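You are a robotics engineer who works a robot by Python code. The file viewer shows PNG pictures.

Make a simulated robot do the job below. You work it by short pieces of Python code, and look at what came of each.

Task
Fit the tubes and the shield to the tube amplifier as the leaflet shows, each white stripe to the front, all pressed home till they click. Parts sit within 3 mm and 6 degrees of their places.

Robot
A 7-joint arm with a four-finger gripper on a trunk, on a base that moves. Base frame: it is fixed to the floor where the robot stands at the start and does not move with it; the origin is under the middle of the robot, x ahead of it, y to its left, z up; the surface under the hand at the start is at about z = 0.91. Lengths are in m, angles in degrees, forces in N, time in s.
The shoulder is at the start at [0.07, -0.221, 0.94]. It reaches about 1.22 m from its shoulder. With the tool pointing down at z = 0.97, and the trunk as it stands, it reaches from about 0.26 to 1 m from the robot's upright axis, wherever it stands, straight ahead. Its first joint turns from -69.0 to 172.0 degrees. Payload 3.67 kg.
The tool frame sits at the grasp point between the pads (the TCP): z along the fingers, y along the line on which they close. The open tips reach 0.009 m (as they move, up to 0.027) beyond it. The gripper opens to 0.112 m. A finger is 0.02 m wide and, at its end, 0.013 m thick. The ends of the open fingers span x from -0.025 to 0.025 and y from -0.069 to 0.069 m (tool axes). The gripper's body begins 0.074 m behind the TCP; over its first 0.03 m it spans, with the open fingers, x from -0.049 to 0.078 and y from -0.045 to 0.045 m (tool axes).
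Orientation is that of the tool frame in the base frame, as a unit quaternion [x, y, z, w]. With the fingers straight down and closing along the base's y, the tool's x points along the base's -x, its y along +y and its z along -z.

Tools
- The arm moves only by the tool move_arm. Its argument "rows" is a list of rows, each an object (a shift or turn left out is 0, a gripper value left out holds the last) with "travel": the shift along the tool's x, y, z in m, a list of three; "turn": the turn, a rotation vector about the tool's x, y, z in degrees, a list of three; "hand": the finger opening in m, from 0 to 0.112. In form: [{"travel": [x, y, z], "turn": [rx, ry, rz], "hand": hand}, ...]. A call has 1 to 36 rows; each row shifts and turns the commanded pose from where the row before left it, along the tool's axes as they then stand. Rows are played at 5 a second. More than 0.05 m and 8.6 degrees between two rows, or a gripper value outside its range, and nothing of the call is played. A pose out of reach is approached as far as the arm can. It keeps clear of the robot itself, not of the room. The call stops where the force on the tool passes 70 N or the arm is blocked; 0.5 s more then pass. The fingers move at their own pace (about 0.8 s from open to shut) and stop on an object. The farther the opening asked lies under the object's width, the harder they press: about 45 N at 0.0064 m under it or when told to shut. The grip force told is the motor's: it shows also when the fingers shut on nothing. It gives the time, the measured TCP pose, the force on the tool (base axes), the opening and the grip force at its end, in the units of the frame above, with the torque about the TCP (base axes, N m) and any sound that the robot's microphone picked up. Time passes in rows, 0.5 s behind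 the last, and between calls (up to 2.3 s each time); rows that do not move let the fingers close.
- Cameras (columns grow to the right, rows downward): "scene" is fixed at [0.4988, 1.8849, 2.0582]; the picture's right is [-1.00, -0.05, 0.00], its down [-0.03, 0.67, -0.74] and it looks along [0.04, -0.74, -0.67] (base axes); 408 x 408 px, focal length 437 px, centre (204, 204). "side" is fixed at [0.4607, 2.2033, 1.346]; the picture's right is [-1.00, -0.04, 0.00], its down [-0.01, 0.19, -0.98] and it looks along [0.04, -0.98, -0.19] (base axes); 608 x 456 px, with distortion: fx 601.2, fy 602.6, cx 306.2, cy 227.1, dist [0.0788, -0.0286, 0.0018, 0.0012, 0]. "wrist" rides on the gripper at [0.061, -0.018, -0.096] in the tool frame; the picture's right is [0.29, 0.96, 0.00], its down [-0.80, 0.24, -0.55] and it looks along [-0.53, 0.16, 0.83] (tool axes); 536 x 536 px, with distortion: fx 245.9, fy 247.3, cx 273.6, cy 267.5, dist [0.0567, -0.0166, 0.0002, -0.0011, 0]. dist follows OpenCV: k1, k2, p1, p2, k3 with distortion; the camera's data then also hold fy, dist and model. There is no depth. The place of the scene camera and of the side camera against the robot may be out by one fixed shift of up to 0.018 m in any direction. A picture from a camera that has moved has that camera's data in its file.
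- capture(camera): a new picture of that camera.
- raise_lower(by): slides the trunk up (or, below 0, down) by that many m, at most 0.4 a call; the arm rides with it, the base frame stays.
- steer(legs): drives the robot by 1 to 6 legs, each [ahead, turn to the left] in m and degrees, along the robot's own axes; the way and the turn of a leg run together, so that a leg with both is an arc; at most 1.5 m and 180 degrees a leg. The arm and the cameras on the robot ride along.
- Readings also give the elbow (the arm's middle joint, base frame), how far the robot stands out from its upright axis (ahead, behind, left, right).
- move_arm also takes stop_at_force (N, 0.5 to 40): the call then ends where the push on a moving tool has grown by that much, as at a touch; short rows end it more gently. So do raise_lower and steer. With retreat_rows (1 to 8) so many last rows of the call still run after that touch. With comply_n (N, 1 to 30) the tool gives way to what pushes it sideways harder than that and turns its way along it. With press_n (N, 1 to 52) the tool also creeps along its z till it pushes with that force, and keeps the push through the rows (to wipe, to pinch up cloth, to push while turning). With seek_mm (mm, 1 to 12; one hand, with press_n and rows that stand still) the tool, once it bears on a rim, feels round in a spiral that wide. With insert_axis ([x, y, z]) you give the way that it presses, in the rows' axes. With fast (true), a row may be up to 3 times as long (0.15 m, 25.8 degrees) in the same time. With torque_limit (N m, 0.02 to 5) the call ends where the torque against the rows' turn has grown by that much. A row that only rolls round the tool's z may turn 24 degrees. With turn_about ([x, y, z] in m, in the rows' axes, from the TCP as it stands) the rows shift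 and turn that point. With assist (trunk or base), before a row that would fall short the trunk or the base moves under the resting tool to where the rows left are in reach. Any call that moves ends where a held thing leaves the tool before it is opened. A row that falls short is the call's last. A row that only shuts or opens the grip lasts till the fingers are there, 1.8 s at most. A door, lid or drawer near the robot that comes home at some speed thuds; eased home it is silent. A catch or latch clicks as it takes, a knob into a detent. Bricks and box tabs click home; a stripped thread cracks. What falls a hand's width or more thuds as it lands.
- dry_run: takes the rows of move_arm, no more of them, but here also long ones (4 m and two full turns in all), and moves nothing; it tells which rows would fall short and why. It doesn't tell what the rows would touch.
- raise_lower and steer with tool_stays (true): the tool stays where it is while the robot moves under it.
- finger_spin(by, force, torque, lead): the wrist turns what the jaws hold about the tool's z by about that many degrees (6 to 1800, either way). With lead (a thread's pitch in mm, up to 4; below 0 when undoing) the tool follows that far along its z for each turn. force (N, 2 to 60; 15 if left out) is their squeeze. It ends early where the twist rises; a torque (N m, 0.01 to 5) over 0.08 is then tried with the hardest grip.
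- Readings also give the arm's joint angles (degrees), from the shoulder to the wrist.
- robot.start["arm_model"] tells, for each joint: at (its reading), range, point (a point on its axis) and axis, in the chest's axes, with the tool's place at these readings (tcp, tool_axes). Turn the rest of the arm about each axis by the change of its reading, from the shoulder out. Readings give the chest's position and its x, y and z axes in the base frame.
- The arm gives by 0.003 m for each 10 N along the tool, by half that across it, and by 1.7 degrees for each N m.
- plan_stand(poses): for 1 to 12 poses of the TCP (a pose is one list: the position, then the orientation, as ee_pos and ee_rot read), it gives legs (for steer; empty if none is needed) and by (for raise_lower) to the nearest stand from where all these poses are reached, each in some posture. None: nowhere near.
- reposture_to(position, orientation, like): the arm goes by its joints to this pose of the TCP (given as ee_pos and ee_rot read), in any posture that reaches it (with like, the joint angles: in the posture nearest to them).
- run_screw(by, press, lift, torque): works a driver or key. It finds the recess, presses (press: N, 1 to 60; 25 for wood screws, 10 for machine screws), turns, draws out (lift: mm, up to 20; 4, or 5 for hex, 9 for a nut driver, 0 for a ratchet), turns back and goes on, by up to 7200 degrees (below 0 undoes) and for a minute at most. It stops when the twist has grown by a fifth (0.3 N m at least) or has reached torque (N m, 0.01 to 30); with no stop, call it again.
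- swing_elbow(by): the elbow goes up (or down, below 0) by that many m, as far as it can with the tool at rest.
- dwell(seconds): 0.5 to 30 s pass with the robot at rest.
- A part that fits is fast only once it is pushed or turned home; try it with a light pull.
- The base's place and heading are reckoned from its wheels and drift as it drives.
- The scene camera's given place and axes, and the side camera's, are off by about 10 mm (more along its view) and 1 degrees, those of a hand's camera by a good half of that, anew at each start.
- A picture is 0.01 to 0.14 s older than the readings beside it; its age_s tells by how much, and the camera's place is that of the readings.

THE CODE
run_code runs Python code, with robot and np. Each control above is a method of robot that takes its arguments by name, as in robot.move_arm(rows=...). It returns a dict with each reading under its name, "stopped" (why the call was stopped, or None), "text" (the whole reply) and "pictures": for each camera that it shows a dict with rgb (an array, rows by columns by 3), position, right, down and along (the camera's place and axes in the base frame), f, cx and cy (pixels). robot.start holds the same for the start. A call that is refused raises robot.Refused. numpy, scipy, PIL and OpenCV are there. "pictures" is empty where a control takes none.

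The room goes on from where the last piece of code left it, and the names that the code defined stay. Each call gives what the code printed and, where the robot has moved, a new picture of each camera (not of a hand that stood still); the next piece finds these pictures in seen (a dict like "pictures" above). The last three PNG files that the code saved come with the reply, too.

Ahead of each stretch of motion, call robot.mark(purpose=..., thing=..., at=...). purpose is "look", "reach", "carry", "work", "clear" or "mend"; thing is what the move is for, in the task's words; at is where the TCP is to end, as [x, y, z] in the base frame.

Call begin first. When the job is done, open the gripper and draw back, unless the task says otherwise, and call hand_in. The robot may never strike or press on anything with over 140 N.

Request:
begin()

```text
The code runs in /workdir/runs/start0.
time: 0.0
ee_pos: [0.4792, 0.2438, 1.2277]
ee_rot: [0.001, 1.0, 0.0, 0.0]
contact_force: [0.0, -0.4, -0.4]
moment: [0.03, -0.01, 0.0]
gripper_width: 0.112
finger_force: 0.2
joint angles: [169.6, -6.3, 52.2, 82.0, -4.4, -86.7, 52.6]
elbow: [0.1837, -0.1372, 1.4431]
trunk travel left (down, up): [-0.388, 0.452]
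robot x, y, heading: [0.0019, 0.0023, 0.1]
stands out: [0.536, 0.28, 0.323, 0.3]
chest position: [0.0, 0.0015, 0.9398]
chest axes: [[1.0, 0.0, -0.0001], [0.0, 1.0, 0.0001], [0.0001, -0.0001, 1.0]]
at 0 s; pictures: scene, wrist, side
```

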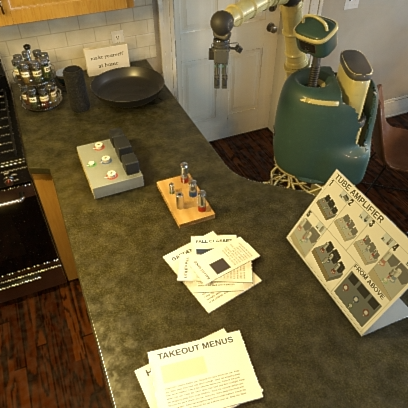

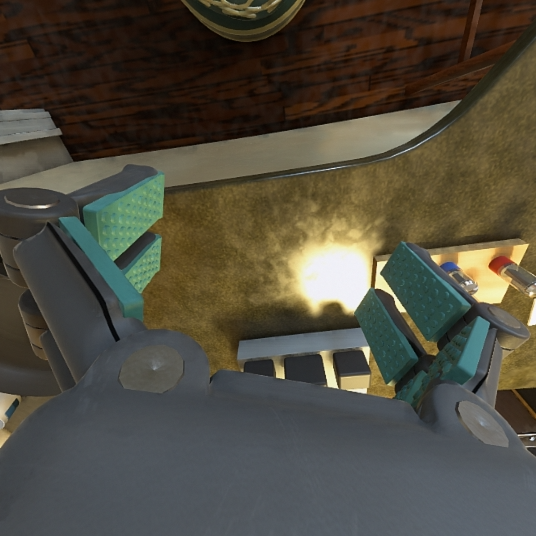

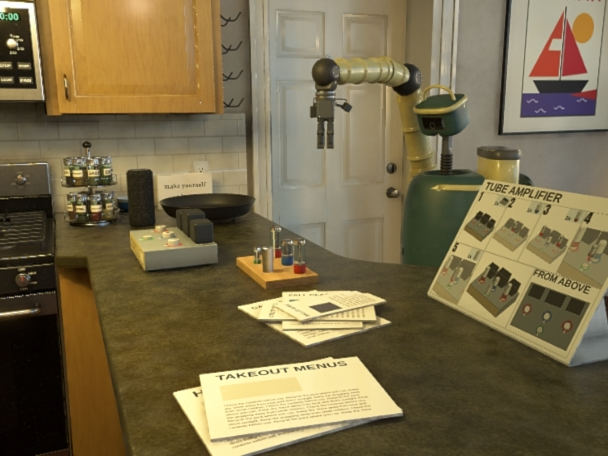

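```python
from PIL import Image
import cv2
print(robot.start.keys())
P=robot.start['pictures']
for k,v in P.items():
    print(k,{a:(b if a!='rgb' else b.shape) for a,b in v.items()})
print(robot.start['arm_model'])
def crop(img,box,s,name):
    im=Image.fromarray(img).crop(box); im=im.resize((int(im.width*s),int(im.height*s)),Image.LANCZOS); im.save(name)
crop(P['side']['rgb'],(420,170,608,375),5,'a.png')
crop(P['scene']['rgb'],(280,160,408,340),6,'b.png')
crop(P['side']['rgb'],(120,195,330,300),5,'c.png')
```

```text
dict_keys(['stopped', 'text', 'time', 'ee_pos', 'ee_rot', 'contact_force', 'moment', 'gripper_width', 'finger_force', 'joint angles', 'elbow', 'trunk travel left (down, up)', 'robot x, y, heading', 'stands out', 'chest position', 'chest axes', 'pictures', 'arm_model'])
scene {'position': array([0.4988, 1.8849, 2.0582]), 'right': array([-0.9989, -0.0471,  0.    ]), 'down': array([-0.0315,  0.6682, -0.7433]), 'along': array([ 0.035 , -0.7425, -0.6689]), 'f': 437.4, 'cx': 204.0, 'cy': 204.0, 'age_s': 0.111, 'rgb': (408, 408, 3)}
wrist {'position': array([0.4185, 0.2272, 1.3254]), 'right': array([-2.876e-01,  9.577e-01, -1.000e-04]), 'down': array([0.7972, 0.2395, 0.5541]), 'along': array([ 0.5307,  0.1593, -0.8324]), 'f': 245.9, 'cx': 273.6, 'cy': 267.5, 'fy': 247.3, 'dist': array([ 0.0567, -0.0166,  0.0002, -0.0011,  0.    ]), 'model': 'radial', 'age_s': 0.106, 'rgb': (536, 536, 3)}
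side {'position': array([0.4607, 2.2033, 1.346 ]), 'right': array([-0.9993, -0.0372,  0.    ]), 'down': array([-0.0071,  0.1905, -0.9817]), 'along': array([ 0.0365, -0.981 , -0.1906]), 'f': 601.2, 'cx': 306.2, 'cy': 227.1, 'fy': 602.6, 'dist': array([ 0.0788, -0.0286,  0.0018,  0.0012,  0.    ]), 'model': 'radial', 'age_s': 0.12, 'rgb': (456, 608, 3)}
{'at': [169.6, -6.27, 52.24, 82.03, -4.42, -86.67, 52.63], 'range': [[-66.0, 170.0], [-23.0, 147.0], [-147.0, 147.0], [2.0, 144.0], [-164.0, 164.0], [-115.0, 115.0], [-172.0, 172.0]], 'point': [[0.0699, -0.1361, 0.0001], [0.0699, -0.2214, 0.0001], [0.0979, -0.2044, 0.1526], [0.1846, -0.1358, 0.5014], [0.2812, -0.014, 0.5288], [0.479, 0.2449, 0.5099], [0.479, 0.2449, 0.4549]], 'axis': [[0.0, -1.0, 0.0001], [0.9836, 0.0, -0.1805], [0.1794, 0.1093, 0.9777], [-0.7896, 0.6088, 0.0768], [0.606, 0.7934, -0.058], [0.7947, -0.607, 0.0001], [0.0001, -0.0001, -1.0]], 'slides': [False, False, False, False, False, False, False], 'tcp': [0.4791, 0.2449, 0.2884], 'tool_axes': [[-1.0, 0.0001, -0.0001], [0.0001, 1.0, -0.0001], [0.0001, -0.0001, -1.0]]}
at 0 s; pictures: a.png, b.png, c.png
```

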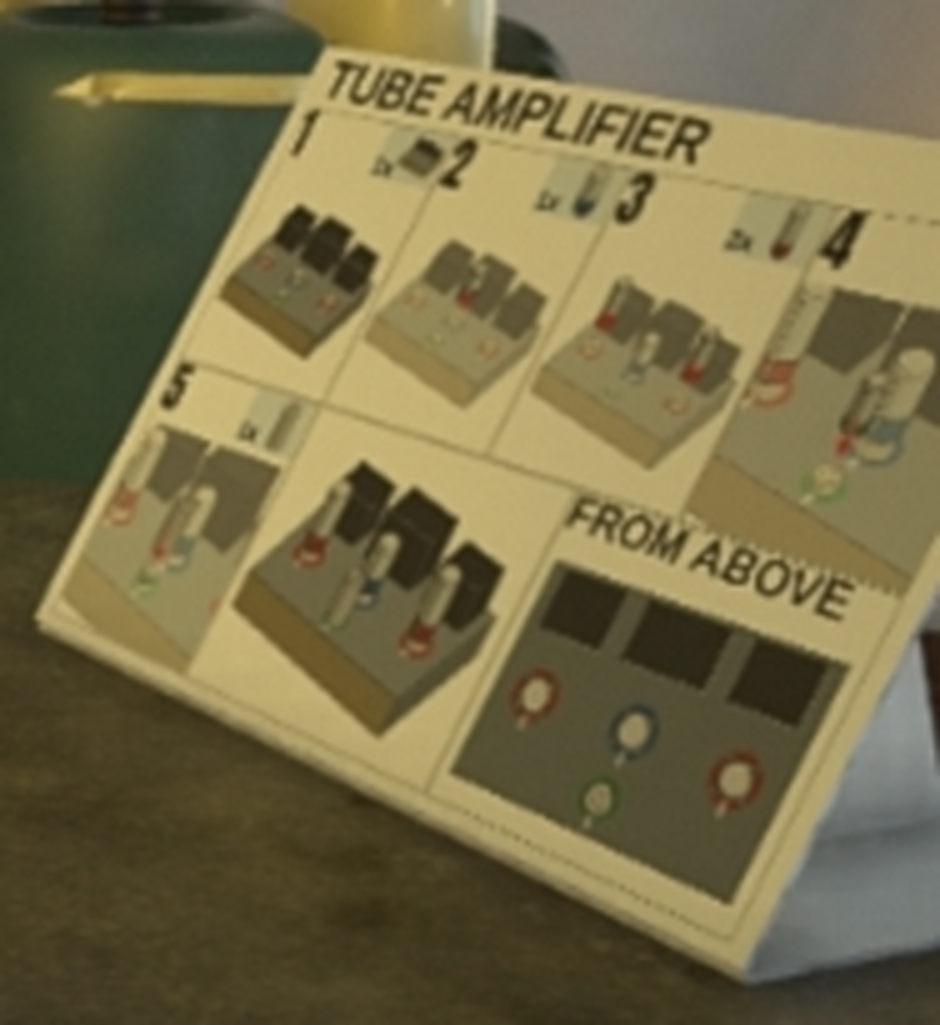

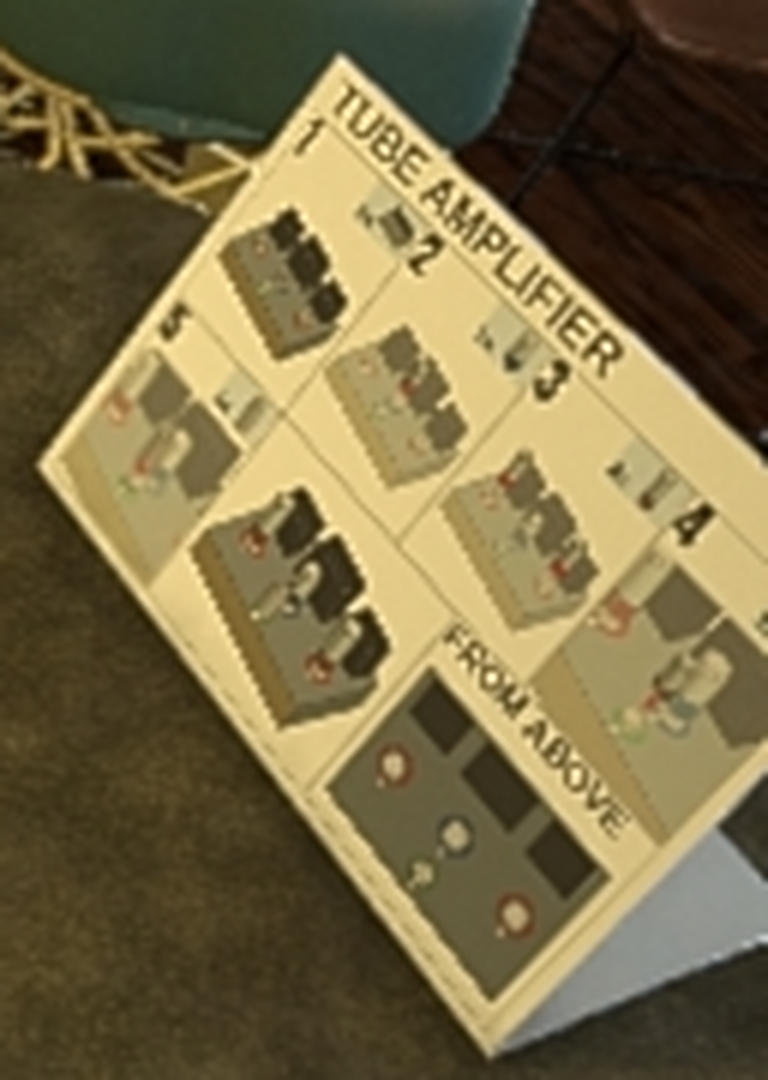

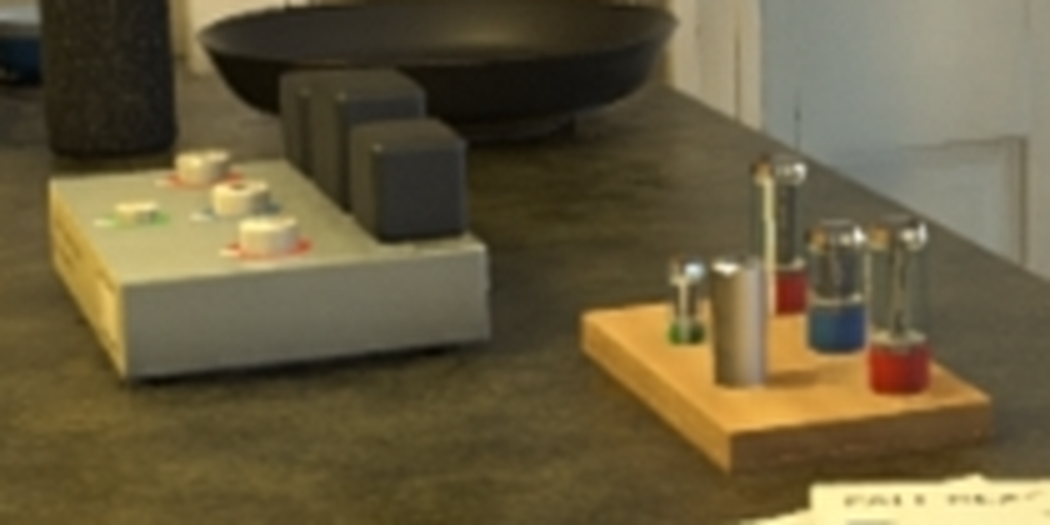

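```python
def avg(cam,n=8):
    ims=[]
    for i in range(n):
        r=robot.capture(camera=cam)
        p=r['pictures'][cam]; ims.append(p['rgb'].astype(np.float32))
    p=dict(p); p['rgb']=np.clip(np.mean(ims,0)+.5,0,255).astype(np.uint8); p['sd']=np.std(ims,0).mean()
    return p
S0=avg('side',12); C0=avg('scene',12); W0=avg('wrist',6)
print(S0['sd'],C0['sd'],W0['sd']); print(robot.capture(camera='side')['text'])
crop(S0['rgb'],(225,215,325,295),10,'a.png')
crop(C0['rgb'],(65,120,225,235),7,'b.png')
src=np.float32([[485.5,178.5],[640,202],[569.5,366],[427.5,294.5]])
H=cv2.getPerspectiveTransform(src,np.float32([[0,0],[1200,0],[1200,900],[0,900]]))
Image.fromarray(cv2.warpPerspective(S0['rgb'],H,(1200,900),flags=cv2.INTER_CUBIC)).save('c.png')
```

```text
0.721247 0.7258172 3.58714
taken
at 0 s; pictures: a.png, b.png, c.png
```

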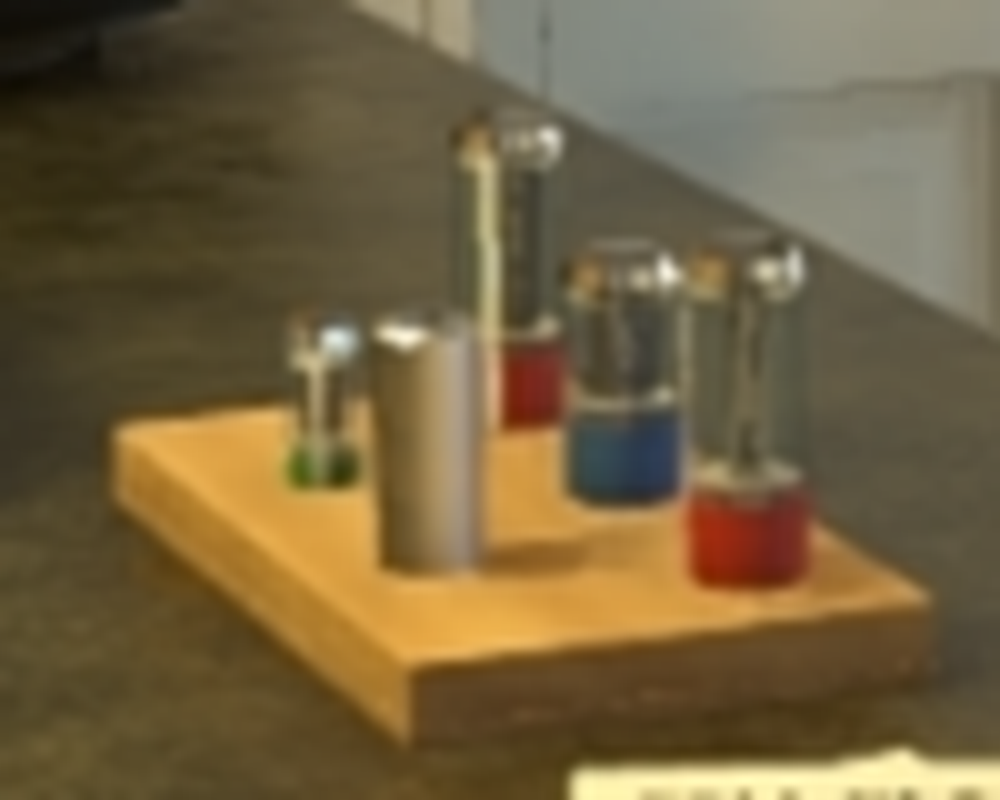

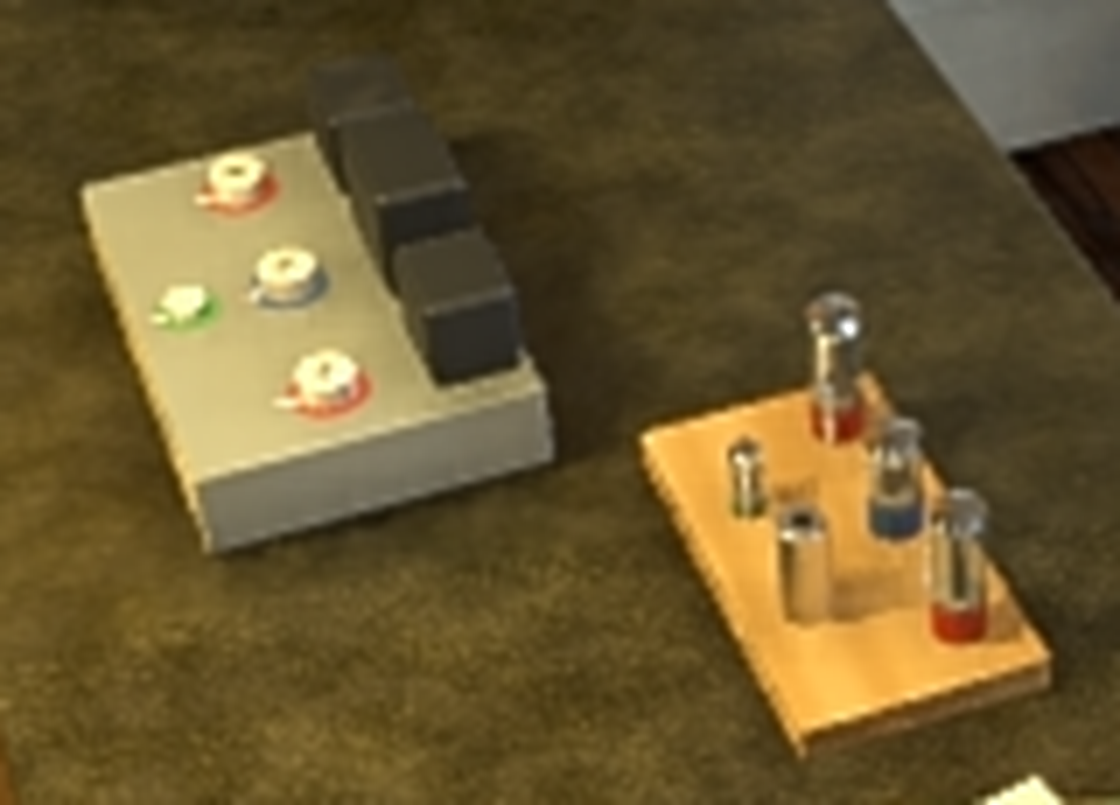

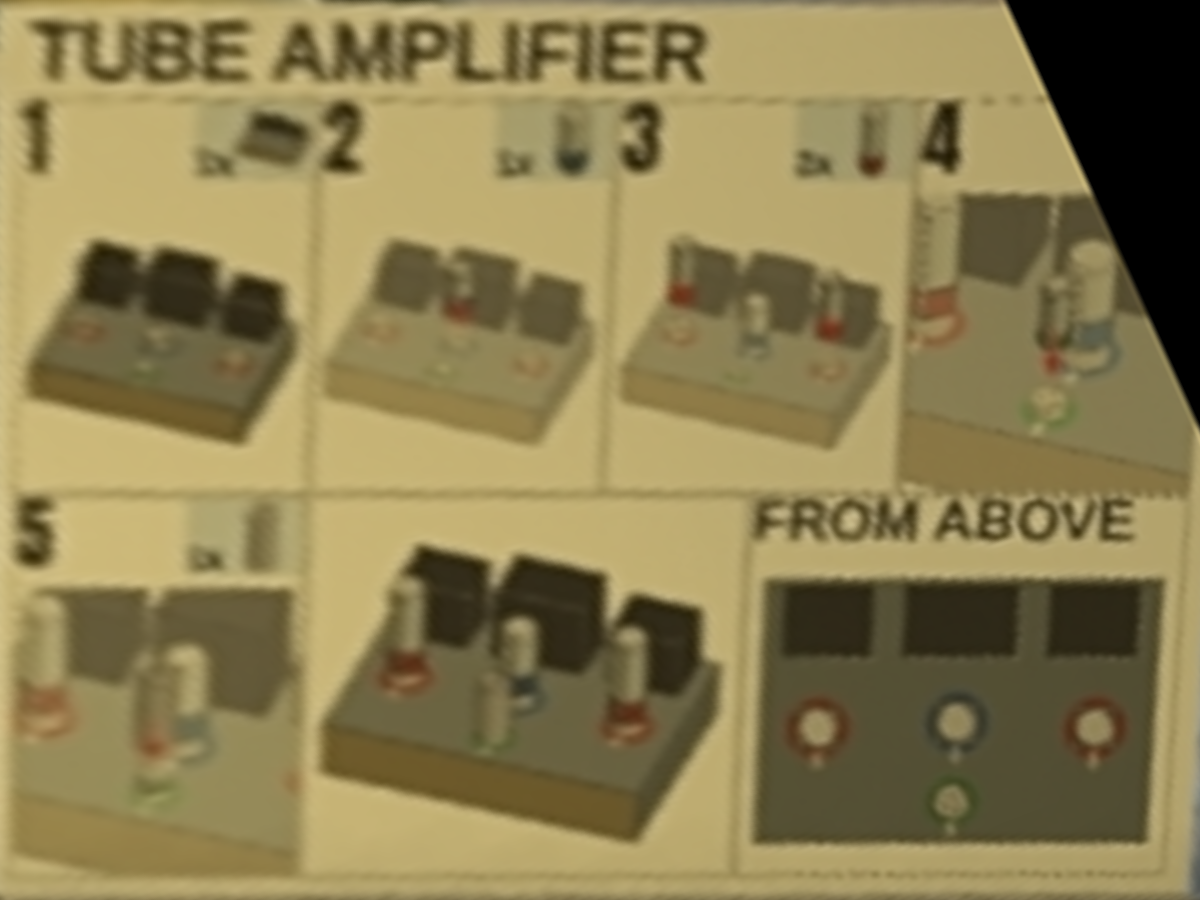

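```python
from scipy.spatial.transform import Rotation as Rot
def Kd(p):
    K=np.array([[p['f'],0,p['cx']],[0,p.get('fy',p['f']),p['cy']],[0,0,1.]]); d=np.array(p.get('dist',np.zeros(5)),float); return K,d
def Rc(p):
    R=np.array([p['right'],p['down'],p['along']],float).T
    u,s,vt=np.linalg.svd(R); return u@vt
def ray(p,uv):
    K,d=Kd(p); n=cv2.undistortPointsIter(np.array([[uv]],float),K,d,None,None,(3,50,1e-9))[0,0]
    v=Rc(p)@np.array([n[0],n[1],1]); return v/np.linalg.norm(v)
def proj(p,X):
    K,d=Kd(p); X=np.atleast_2d(np.array(X,float)); Xc=(X-p['position'])@Rc(p)
    return cv2.projectPoints(Xc,np.zeros(3),np.zeros(3),K,d)[0][:,0]
def onz(p,uv,z):
    v=ray(p,uv); return p['position']+v*(z-p['position'][2])/v[2]
def tri(obs):
    A=np.zeros((3,3)); b=np.zeros(3)
    for p,uv in obs:
        v=ray(p,uv); M=np.eye(3)-np.outer(v,v); A+=M; b+=M@p['position']
    X=np.linalg.solve(A,b)
    return X,[np.round(proj(p,X)[0]-uv,1) for p,uv in obs]
np.set_printoptions(precision=4,suppress=True,linewidth=150)
sc=lambda u,v:(65+u/7-.5,120+v/7-.5)
sd=lambda u,v:(225+u/10-.5,215+v/10-.5)
sd2=lambda u,v:(120+u/5-.5,195+v/5-.5)
pts={'sockR1':(sc(238,171),sd2(202,157)),'sockB':(sc(286,263),sd2(240,187)),'sockR2':(sc(326,369),sd2(268,224)),'sockG':(sc(185,296),sd2(137,207)),
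'ampFL':(sc(84,189),sd2(51,181)),'ampFR':(sc(197,487),sd2(125,287)),'ampBR':(sc(545,385),sd2(487,249)),'ampFRb':(sc(210,553),sd2(128,379)),
'rack1':(sc(641,437),sd(113,430)),'rack2':(sc(802,738),sd(410,668)),'rack3':(sc(1051,655),sd(930,598)),
'red1top':(sc(835,305),sd(510,112)),'bluetop':(sc(897,428),sd(622,243)),'red2top':(sc(960,500),sd(747,235)),'greentop':(sc(745,445),sd(322,312)),'shieldtop':(sc(801,519),sd(425,325))}
for k,(a,b) in pts.items(): print(k,*tri([(C0,a),(S0,b)]))
crop(W0['rgb'],(356,220,536,340),6,'a.png')
```

```text
sockR1 [1.0159 0.3206 0.9817] [array([ 3.5, -0.1]), array([-4.8, -0.3])]
sockB [0.9661 0.4146 0.9814] [array([ 3.5, -0.1]), array([-4.9, -0.3])]
sockR2 [0.9228 0.5134 0.9797] [array([ 3.5, -0.1]), array([-4.8, -0.2])]
sockG [1.022  0.4401 0.974 ] [array([ 3.6, -0.2]), array([-5. , -0.3])]
ampFL [1.1146 0.3214 0.9658] [array([ 3.7, -0.1]), array([-5.1, -0.3])]
ampFR [0.9798 0.6007 0.9628] [array([ 3.5, -0.2]), array([-5. , -0.2])]
ampBR [0.7992 0.5014 0.9629] [array([ 3.6, -0.1]), array([-5. , -0.2])]
ampFRb [0.9827 0.5951 0.909 ] [array([ 3.5, -0.2]), array([-5.1, -0.2])]
rack1 [0.7461 0.4972 0.9228] [array([ 3.7, -0.1]), array([-5.2, -0.1])]
rack2 [0.6313 0.7429 0.9225] [array([ 3.6, -0.1]), array([-5.3, -0. ])]
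rack3 [0.5017 0.6737 0.9227] [array([3.6, 0.1]), array([-5.2,  0. ])]
red1top [0.6295 0.489  1.0166] [array([3.9, 0. ]), array([-5.3, -0.1])]
bluetop [0.5901 0.5723 0.9957] [array([3.7, 0. ]), array([-5.2, -0.1])]
red2top [0.5511 0.6561 1.016 ] [array([3.9, 0. ]), array([-5.4, -0. ])]
greentop [0.6757 0.5639 0.9737] [array([ 3.8, -0. ]), array([-5.4, -0.1])]
shieldtop [0.6376 0.6426 0.9881] [array([ 3.7, -0. ]), array([-5.3, -0.1])]
at 0 s; pictures: a.png
```

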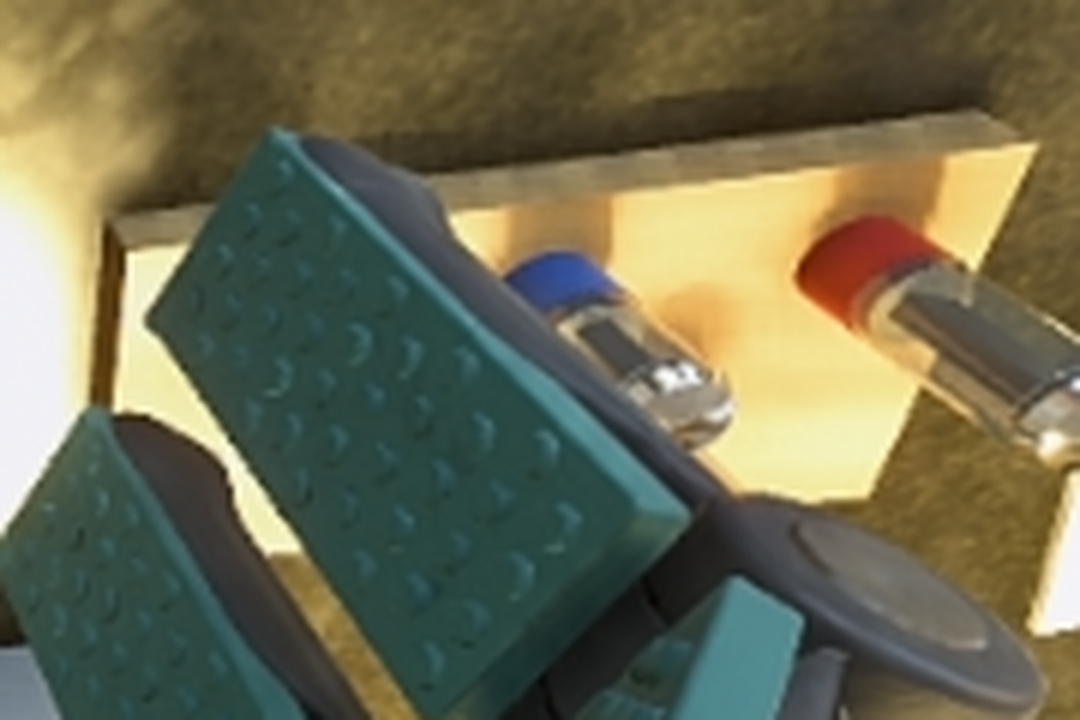

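```python
for uv in [(170,188),(250,177),(330,165),(390,153),(430,137),(460,110),(490,75),(530,25)]:
    print(uv,onz(W0,uv,0.91))
for uv in [(165,88),(190,120),(215,152),(235,173),(260,182),(290,188),(400,240)]:
    print(uv,onz(C0,uv,0.91))
print('base foot', onz(W0,(243,41),0.0), 'cab', onz(W0,(260,135),0.0),onz(W0,(440,103),0.0))
def Rdown(yaw):  # tool x points along yaw (deg), z down
    a=np.radians(yaw); x=np.array([np.cos(a),np.sin(a),0]); z=np.array([0,0,-1.]); return np.array([x,np.cross(z,x),z]).T
def pose(p,yaw): return list(map(float,p))+list(map(float,Rot.from_matrix(Rdown(yaw)).as_quat()))
poses=[pose([1.016,.32,1.05],27),pose([1.016,.32,1.17],27),pose([.923,.513,1.05],27),pose([1.022,.44,1.0],27),pose([1.022,.44,1.15],27),pose([.59,.572,.97],0),pose([.551,.656,.99],0),pose([.63,.489,.99],60),pose([.676,.564,.96],90),pose([.638,.643,.97],27)]
print(robot.plan_stand(poses=poses)['text'])
crop(C0['rgb'],(180,0,408,230),4,'a.png')
crop(S0['rgb'],(290,40,450,170),6,'b.png')
```

```text
(170, 188) [0.5823 0.0979 0.91  ]
(250, 177) [0.5264 0.2197 0.91  ]
(330, 165) [0.4728 0.3364 0.91  ]
(390, 153) [0.4319 0.4171 0.91  ]
(430, 137) [0.3974 0.4613 0.91  ]
(460, 110) [0.3582 0.4799 0.91  ]
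(490, 75) [0.316  0.4905 0.91  ]
(530, 25) [0.2634 0.5011 0.91  ]
(165, 88) [ 0.8211 -0.3431  0.91  ]
(190, 120) [ 0.6582 -0.0121  0.91  ]
(215, 152) [0.5258 0.257  0.91  ]
(235, 173) [0.4363 0.407  0.91  ]
(260, 182) [0.3328 0.4629 0.91  ]
(290, 188) [0.2121 0.4961 0.91  ]
(400, 240) [-0.1541  0.7705  0.91  ]
base foot [0.2774 0.0598 0.    ] cab [0.5661 0.2047 0.    ] [0.2284 0.9325 0.    ]
legs: [[0.0, 45.0], [0.3182, 0.0], [0.0, -30.0]]
by: 0.2
at 0 s; pictures: scene, wrist, side, a.png, b.png
```

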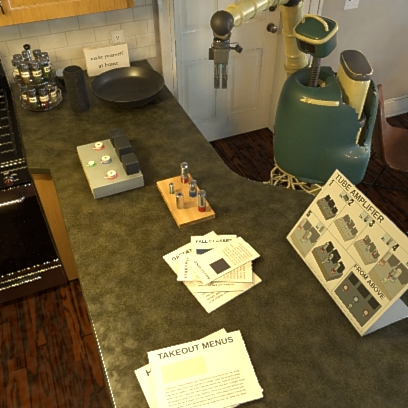

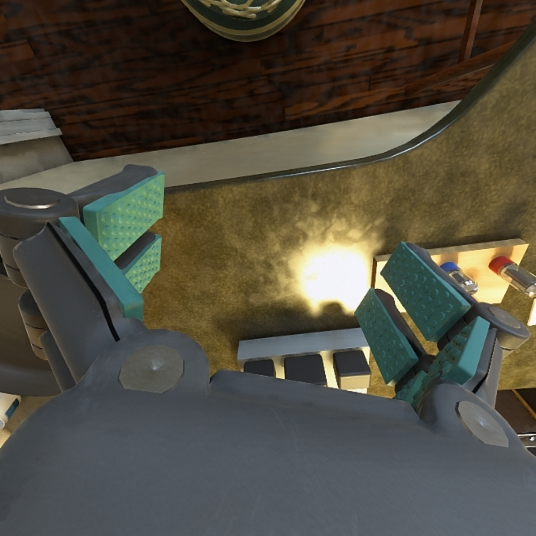

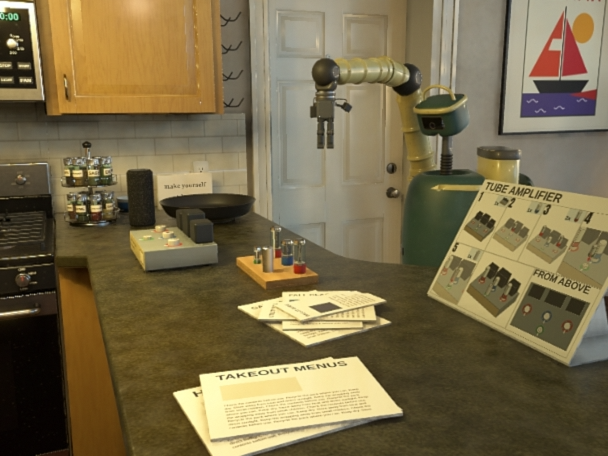

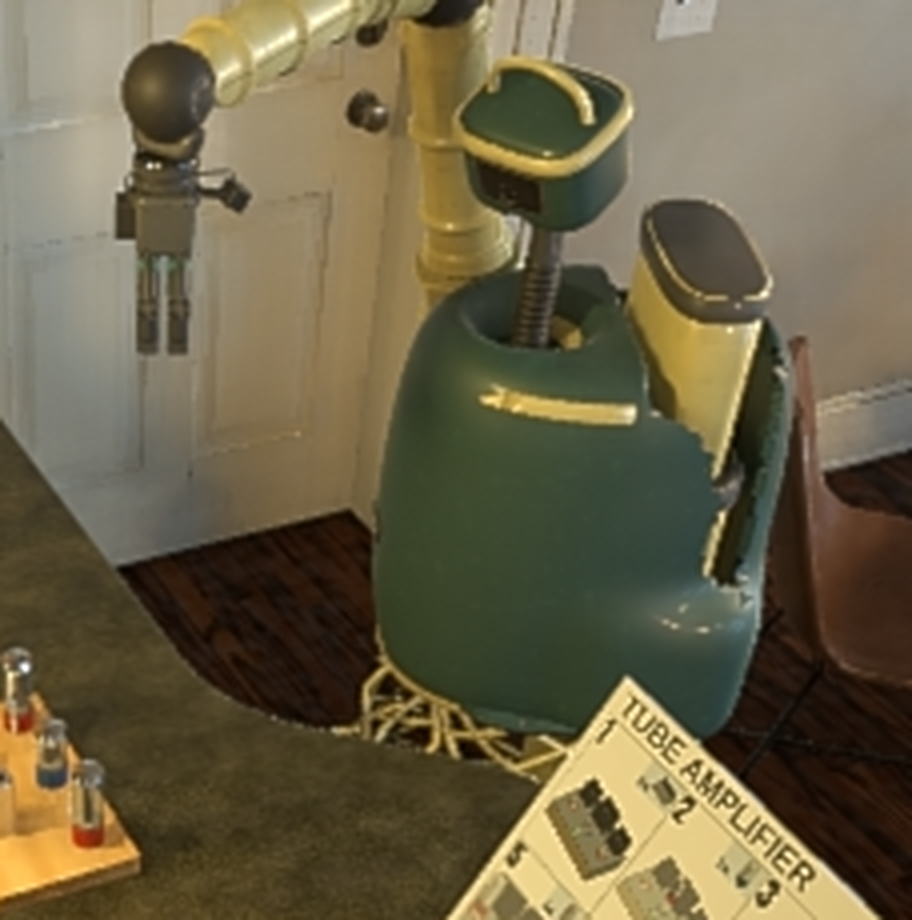

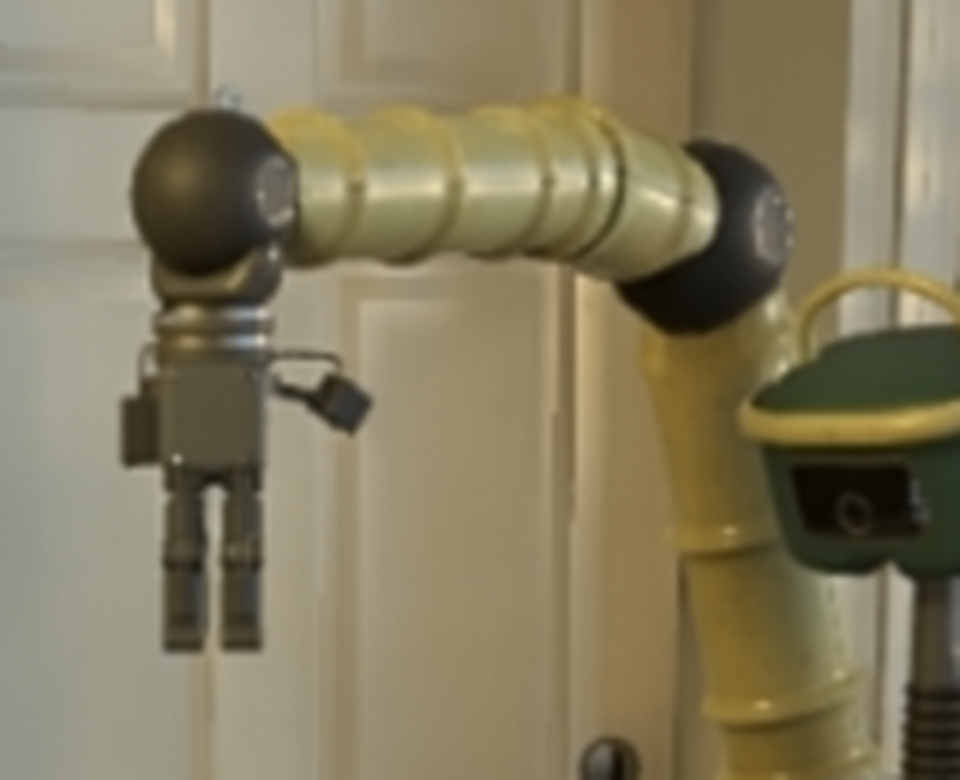

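```python
robot.mark(purpose='reach',thing='blue tube',at=[0.44,0.535,1.228])
r=robot.steer(legs=[[0.195,36.0]]); print(r['text'])
```

```text
time: 2.1
ee_pos: [0.4325, 0.5311, 1.2291]
ee_rot: [-0.3, 0.954, 0.0, 0.0]
contact_force: [0.5, -0.9, 0.5]
moment: [0.03, -0.03, 0.01]
gripper_width: 0.112
finger_force: 0.1
joint angles: [169.6, -6.3, 52.2, 82.0, -4.4, -86.7, 52.6]
elbow: [0.4118, 0.0554, 1.4409]
trunk travel left (down, up): [-0.388, 0.452]
robot x, y, heading: [0.1826, 0.0574, 34.9]
stands out: [0.535, 0.28, 0.322, 0.3]
chest position: [0.1816, 0.0573, 0.9408]
chest axes: [[0.8189, 0.5739, 0.0007], [-0.5739, 0.8189, 0.0006], [-0.0003, -0.0009, 1.0]]
at 2 s; pictures: scene, wrist, side
```

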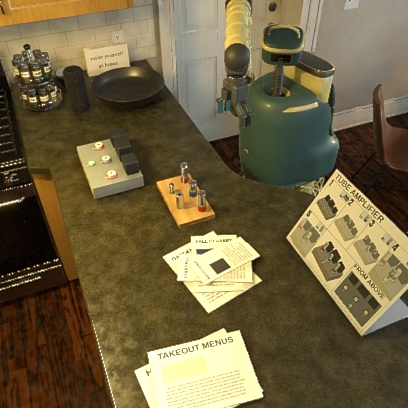

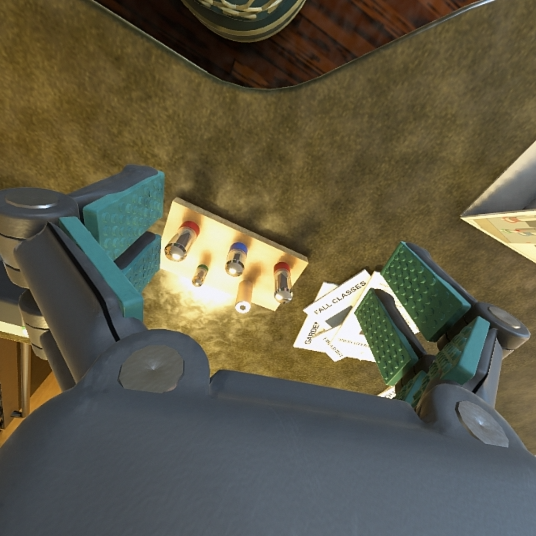

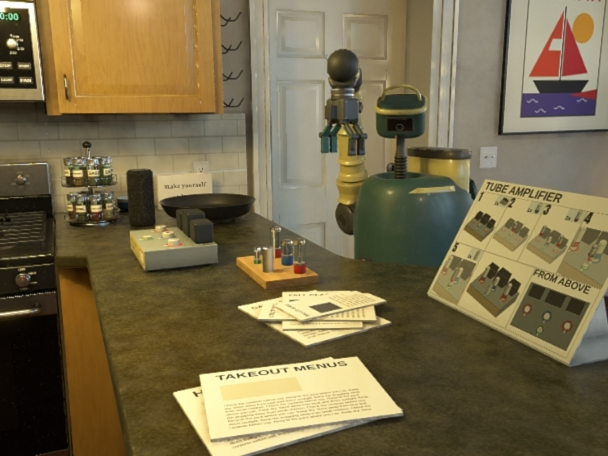

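```python
last=r
V={}
def snap(name,n=6,fixed=False):
    p=avg('wrist',n); p['ee']=np.array(last['ee_pos']); p['R']=Rot.from_quat(last['ee_rot']).as_matrix(); p['w']=last['gripper_width']; V[name]=p
    if fixed: p['side']=avg('side',4); p['scene']=avg('scene',4)
    return p
p=snap('v1',fixed=True)
print(p['R'].T@(p['position']-p['ee']), p['R'].T@Rc(p))
def zoom(p,box,s,name,marks=None,step=10):
    x0,y0,x1,y1=box
    im=np.array(Image.fromarray(p['rgb']).crop(box).resize(((x1-x0)*s,(y1-y0)*s),Image.BICUBIC))
    f=lambda u,v:(int(round((u-x0+.5)*s-.5)),int(round((v-y0+.5)*s-.5)))
    for u in range((x0//step+1)*step,x1,step):
        X=f(u,0)[0]; cv2.line(im,(X,0),(X,8),(0,255,255),1); cv2.putText(im,str(u),(X-12,20),0,.4,(0,255,255),1)
    for v in range((y0//step+1)*step,y1,step):
        Y=f(0,v)[1]; cv2.line(im,(0,Y),(8,Y),(0,255,255),1); cv2.putText(im,str(v),(10,Y+4),0,.4,(0,255,255),1)
    if marks is not None:
        for u,v in marks:
            if abs(u)<2000 and abs(v)<2000: cv2.circle(im,f(u,v),1,(255,0,255),-1)
    Image.fromarray(im).save(name)
zoom(p,(150,190,320,325),7,'a.png')
```

```text
[ 0.0603 -0.0172 -0.0967] [[ 0.2894 -0.7962 -0.5312]
 [ 0.9572  0.242   0.1588]
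 [ 0.0021 -0.5545  0.8322]]
at 2 s; pictures: a.png
```

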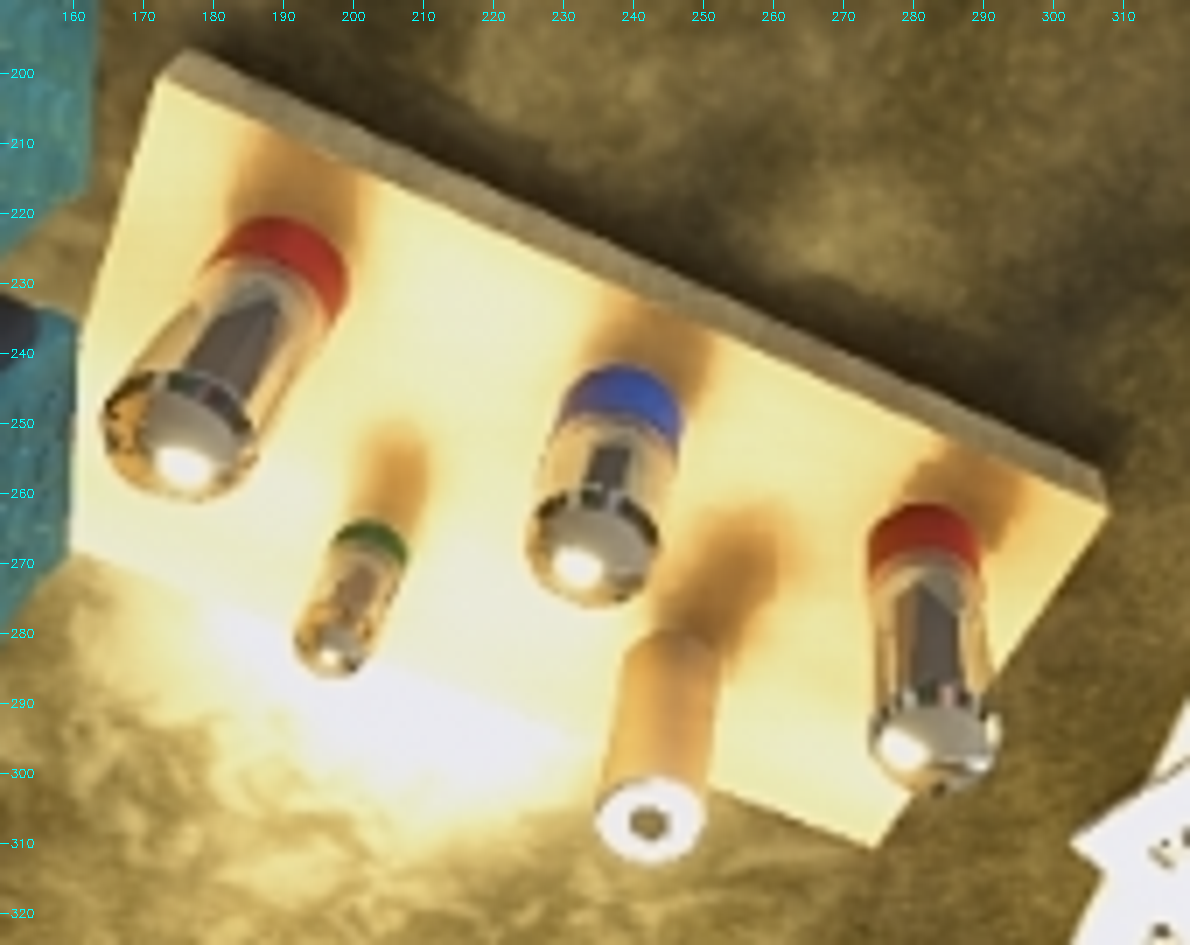

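```python
from scipy.spatial.transform import Slerp
def cur(): return np.array(last['ee_pos']),Rot.from_quat(last['ee_rot']).as_matrix()
def yawof(R): return np.degrees(np.arctan2(R[1,0],R[0,0]))
def rows_from(poses,hands=None,start=None):
    p0,R0=start if start is not None else cur(); rows=[]
    for i,(p,R) in enumerate(poses):
        row={'travel':[float(a) for a in R0.T@(p-p0)],'turn':[float(a) for a in np.degrees(Rot.from_matrix(R0.T@R).as_rotvec())]}
        if hands is not None and hands[i] is not None: row['hand']=float(hands[i])
        rows.append(row); p0,R0=p,R
    return rows
def line(p1,R1,step=0.03,ang=8.0,start=None):
    p0,R0=start if start is not None else cur(); p1=np.array(p1,float)
    a=np.degrees(Rot.from_matrix(R0.T@R1).magnitude()); n=int(max(1,np.ceil(np.linalg.norm(p1-p0)/step),np.ceil(a/ang)))
    sl=Slerp([0,1],Rot.from_matrix([R0,R1]))
    return [(p0+(p1-p0)*t,sl(t).as_matrix()) for t in np.arange(1,n+1)/n]
def brief(r):
    R=Rot.from_quat(r['ee_rot']).as_matrix()
    skip=('ee_rot','elbow','trunk','robot x','stands','chest')
    print(' | '.join(l for l in r['text'].split('\n') if not l.startswith(skip)),'| yaw %.2f'%yawof(R),'z',R[:,2])
def run(rows,**kw):
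    global last
    last=robot.move_arm(rows=rows,**kw); brief(last); return last
def go(p1,yaw,hand=None,step=0.03,ang=8.0,**kw):
    ps=line(p1,Rdown(yaw) if np.isscalar(yaw) else yaw,step,ang); return run(rows_from(ps,[hand]+[None]*(len(ps)-1)),**kw)
p=V['v1']
for k,uv,z in [('shield',(242.2,307),.993),('blue',(234.3,267.8),.99),('c',(172,201),.93),('c',(307.7,263),.93),('c',(274.5,310.5),.93),('c',(159.5,268),.93)]: print(k,onz(p,uv,z))
robot.mark(purpose='reach',thing='blue tube',at=[0.59,0.572,1.08])
print(robot.dry_run(rows=rows_from(line([.59,.572,1.08],Rdown(-15))))['text'])
go([0.525,0.555,1.17],290)
snap('v2',fixed=True)
```

```text
shield [0.6286 0.6882 0.993 ]
blue [0.583  0.6184 0.99  ]
c [0.6065 0.4858 0.93  ]
c [0.4993 0.7212 0.93  ]
c [0.6248 0.7783 0.93  ]
c [0.7293 0.5549 0.93  ]
every row is in reach
time: 4.7 | ee_pos: [0.5251, 0.5558, 1.1715] | contact_force: [-0.8, 0.3, 0.9] | moment: [-0.02, 0.02, 0.01] | gripper_width: 0.112 | finger_force: 0.0 | joint angles: [145.0, 4.7, 72.8, 82.5, -34.4, -90.1, -6.3] | joints allow a turn about the tool's z of: [210.0, -180.0] | yaw -69.64 z [-0.0011 -0.0016 -1.    ]
at 5 s; pictures: scene, wrist, side
```

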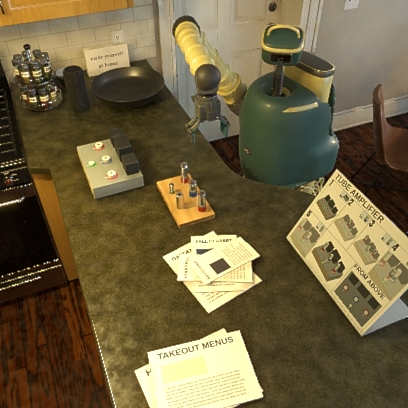

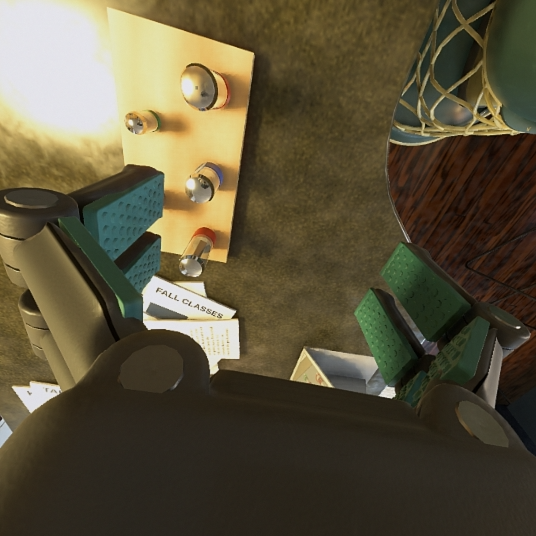

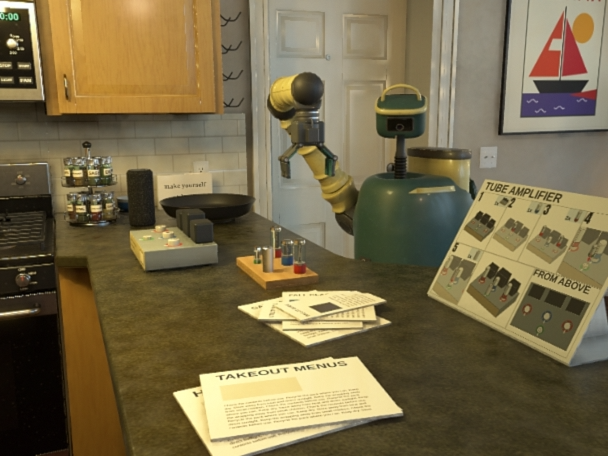

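```python
zoom(V['v2'],(95,0,275,150),6,'a.png'); zoom(V['v2'],(140,140,260,290),7,'b.png')
def ortho(p,z,x0,x1,y0,y1,res,mask=None):
    xs=np.arange(x0,x1,res); ys=np.arange(y1,y0,-res); X,Y=np.meshgrid(xs,ys)
    Pw=np.stack([X,Y,np.full_like(X,z)],-1).reshape(-1,3)
    uv=projf(p,Pw).reshape(X.shape+(2,)).astype(np.float32)
    im=cv2.remap(p['rgb'],uv[...,0],uv[...,1],cv2.INTER_CUBIC)
    return im,uv
def projf(p,Pw):
    K,d=Kd(p); Xc=(np.atleast_2d(Pw)-p['position'])@Rc(p); z=Xc[:,2]
    x=Xc[:,0]/z; y=Xc[:,1]/z; r2=x*x+y*y; k=1+d[0]*r2+d[1]*r2*r2
    u=K[0,0]*(x*k+2*d[2]*x*y+d[3]*(r2+2*x*x))+K[0,2]; v=K[1,1]*(y*k+d[2]*(r2+2*y*y)+2*d[3]*x*y)+K[1,2]
    bad=(z<=0)|(r2>3.5); u[bad]=-1000; v[bad]=-1000
    return np.stack([u,v],-1)
a=ortho(V['v1'],.91,.3,.9,.3,1.1,.001)[0]; b=ortho(V['v2'],.91,.3,.9,.3,1.1,.001)[0]
Image.fromarray(np.hstack([a,b])).save('c.png')
```

```text
at 5 s; pictures: a.png, b.png, c.png
```

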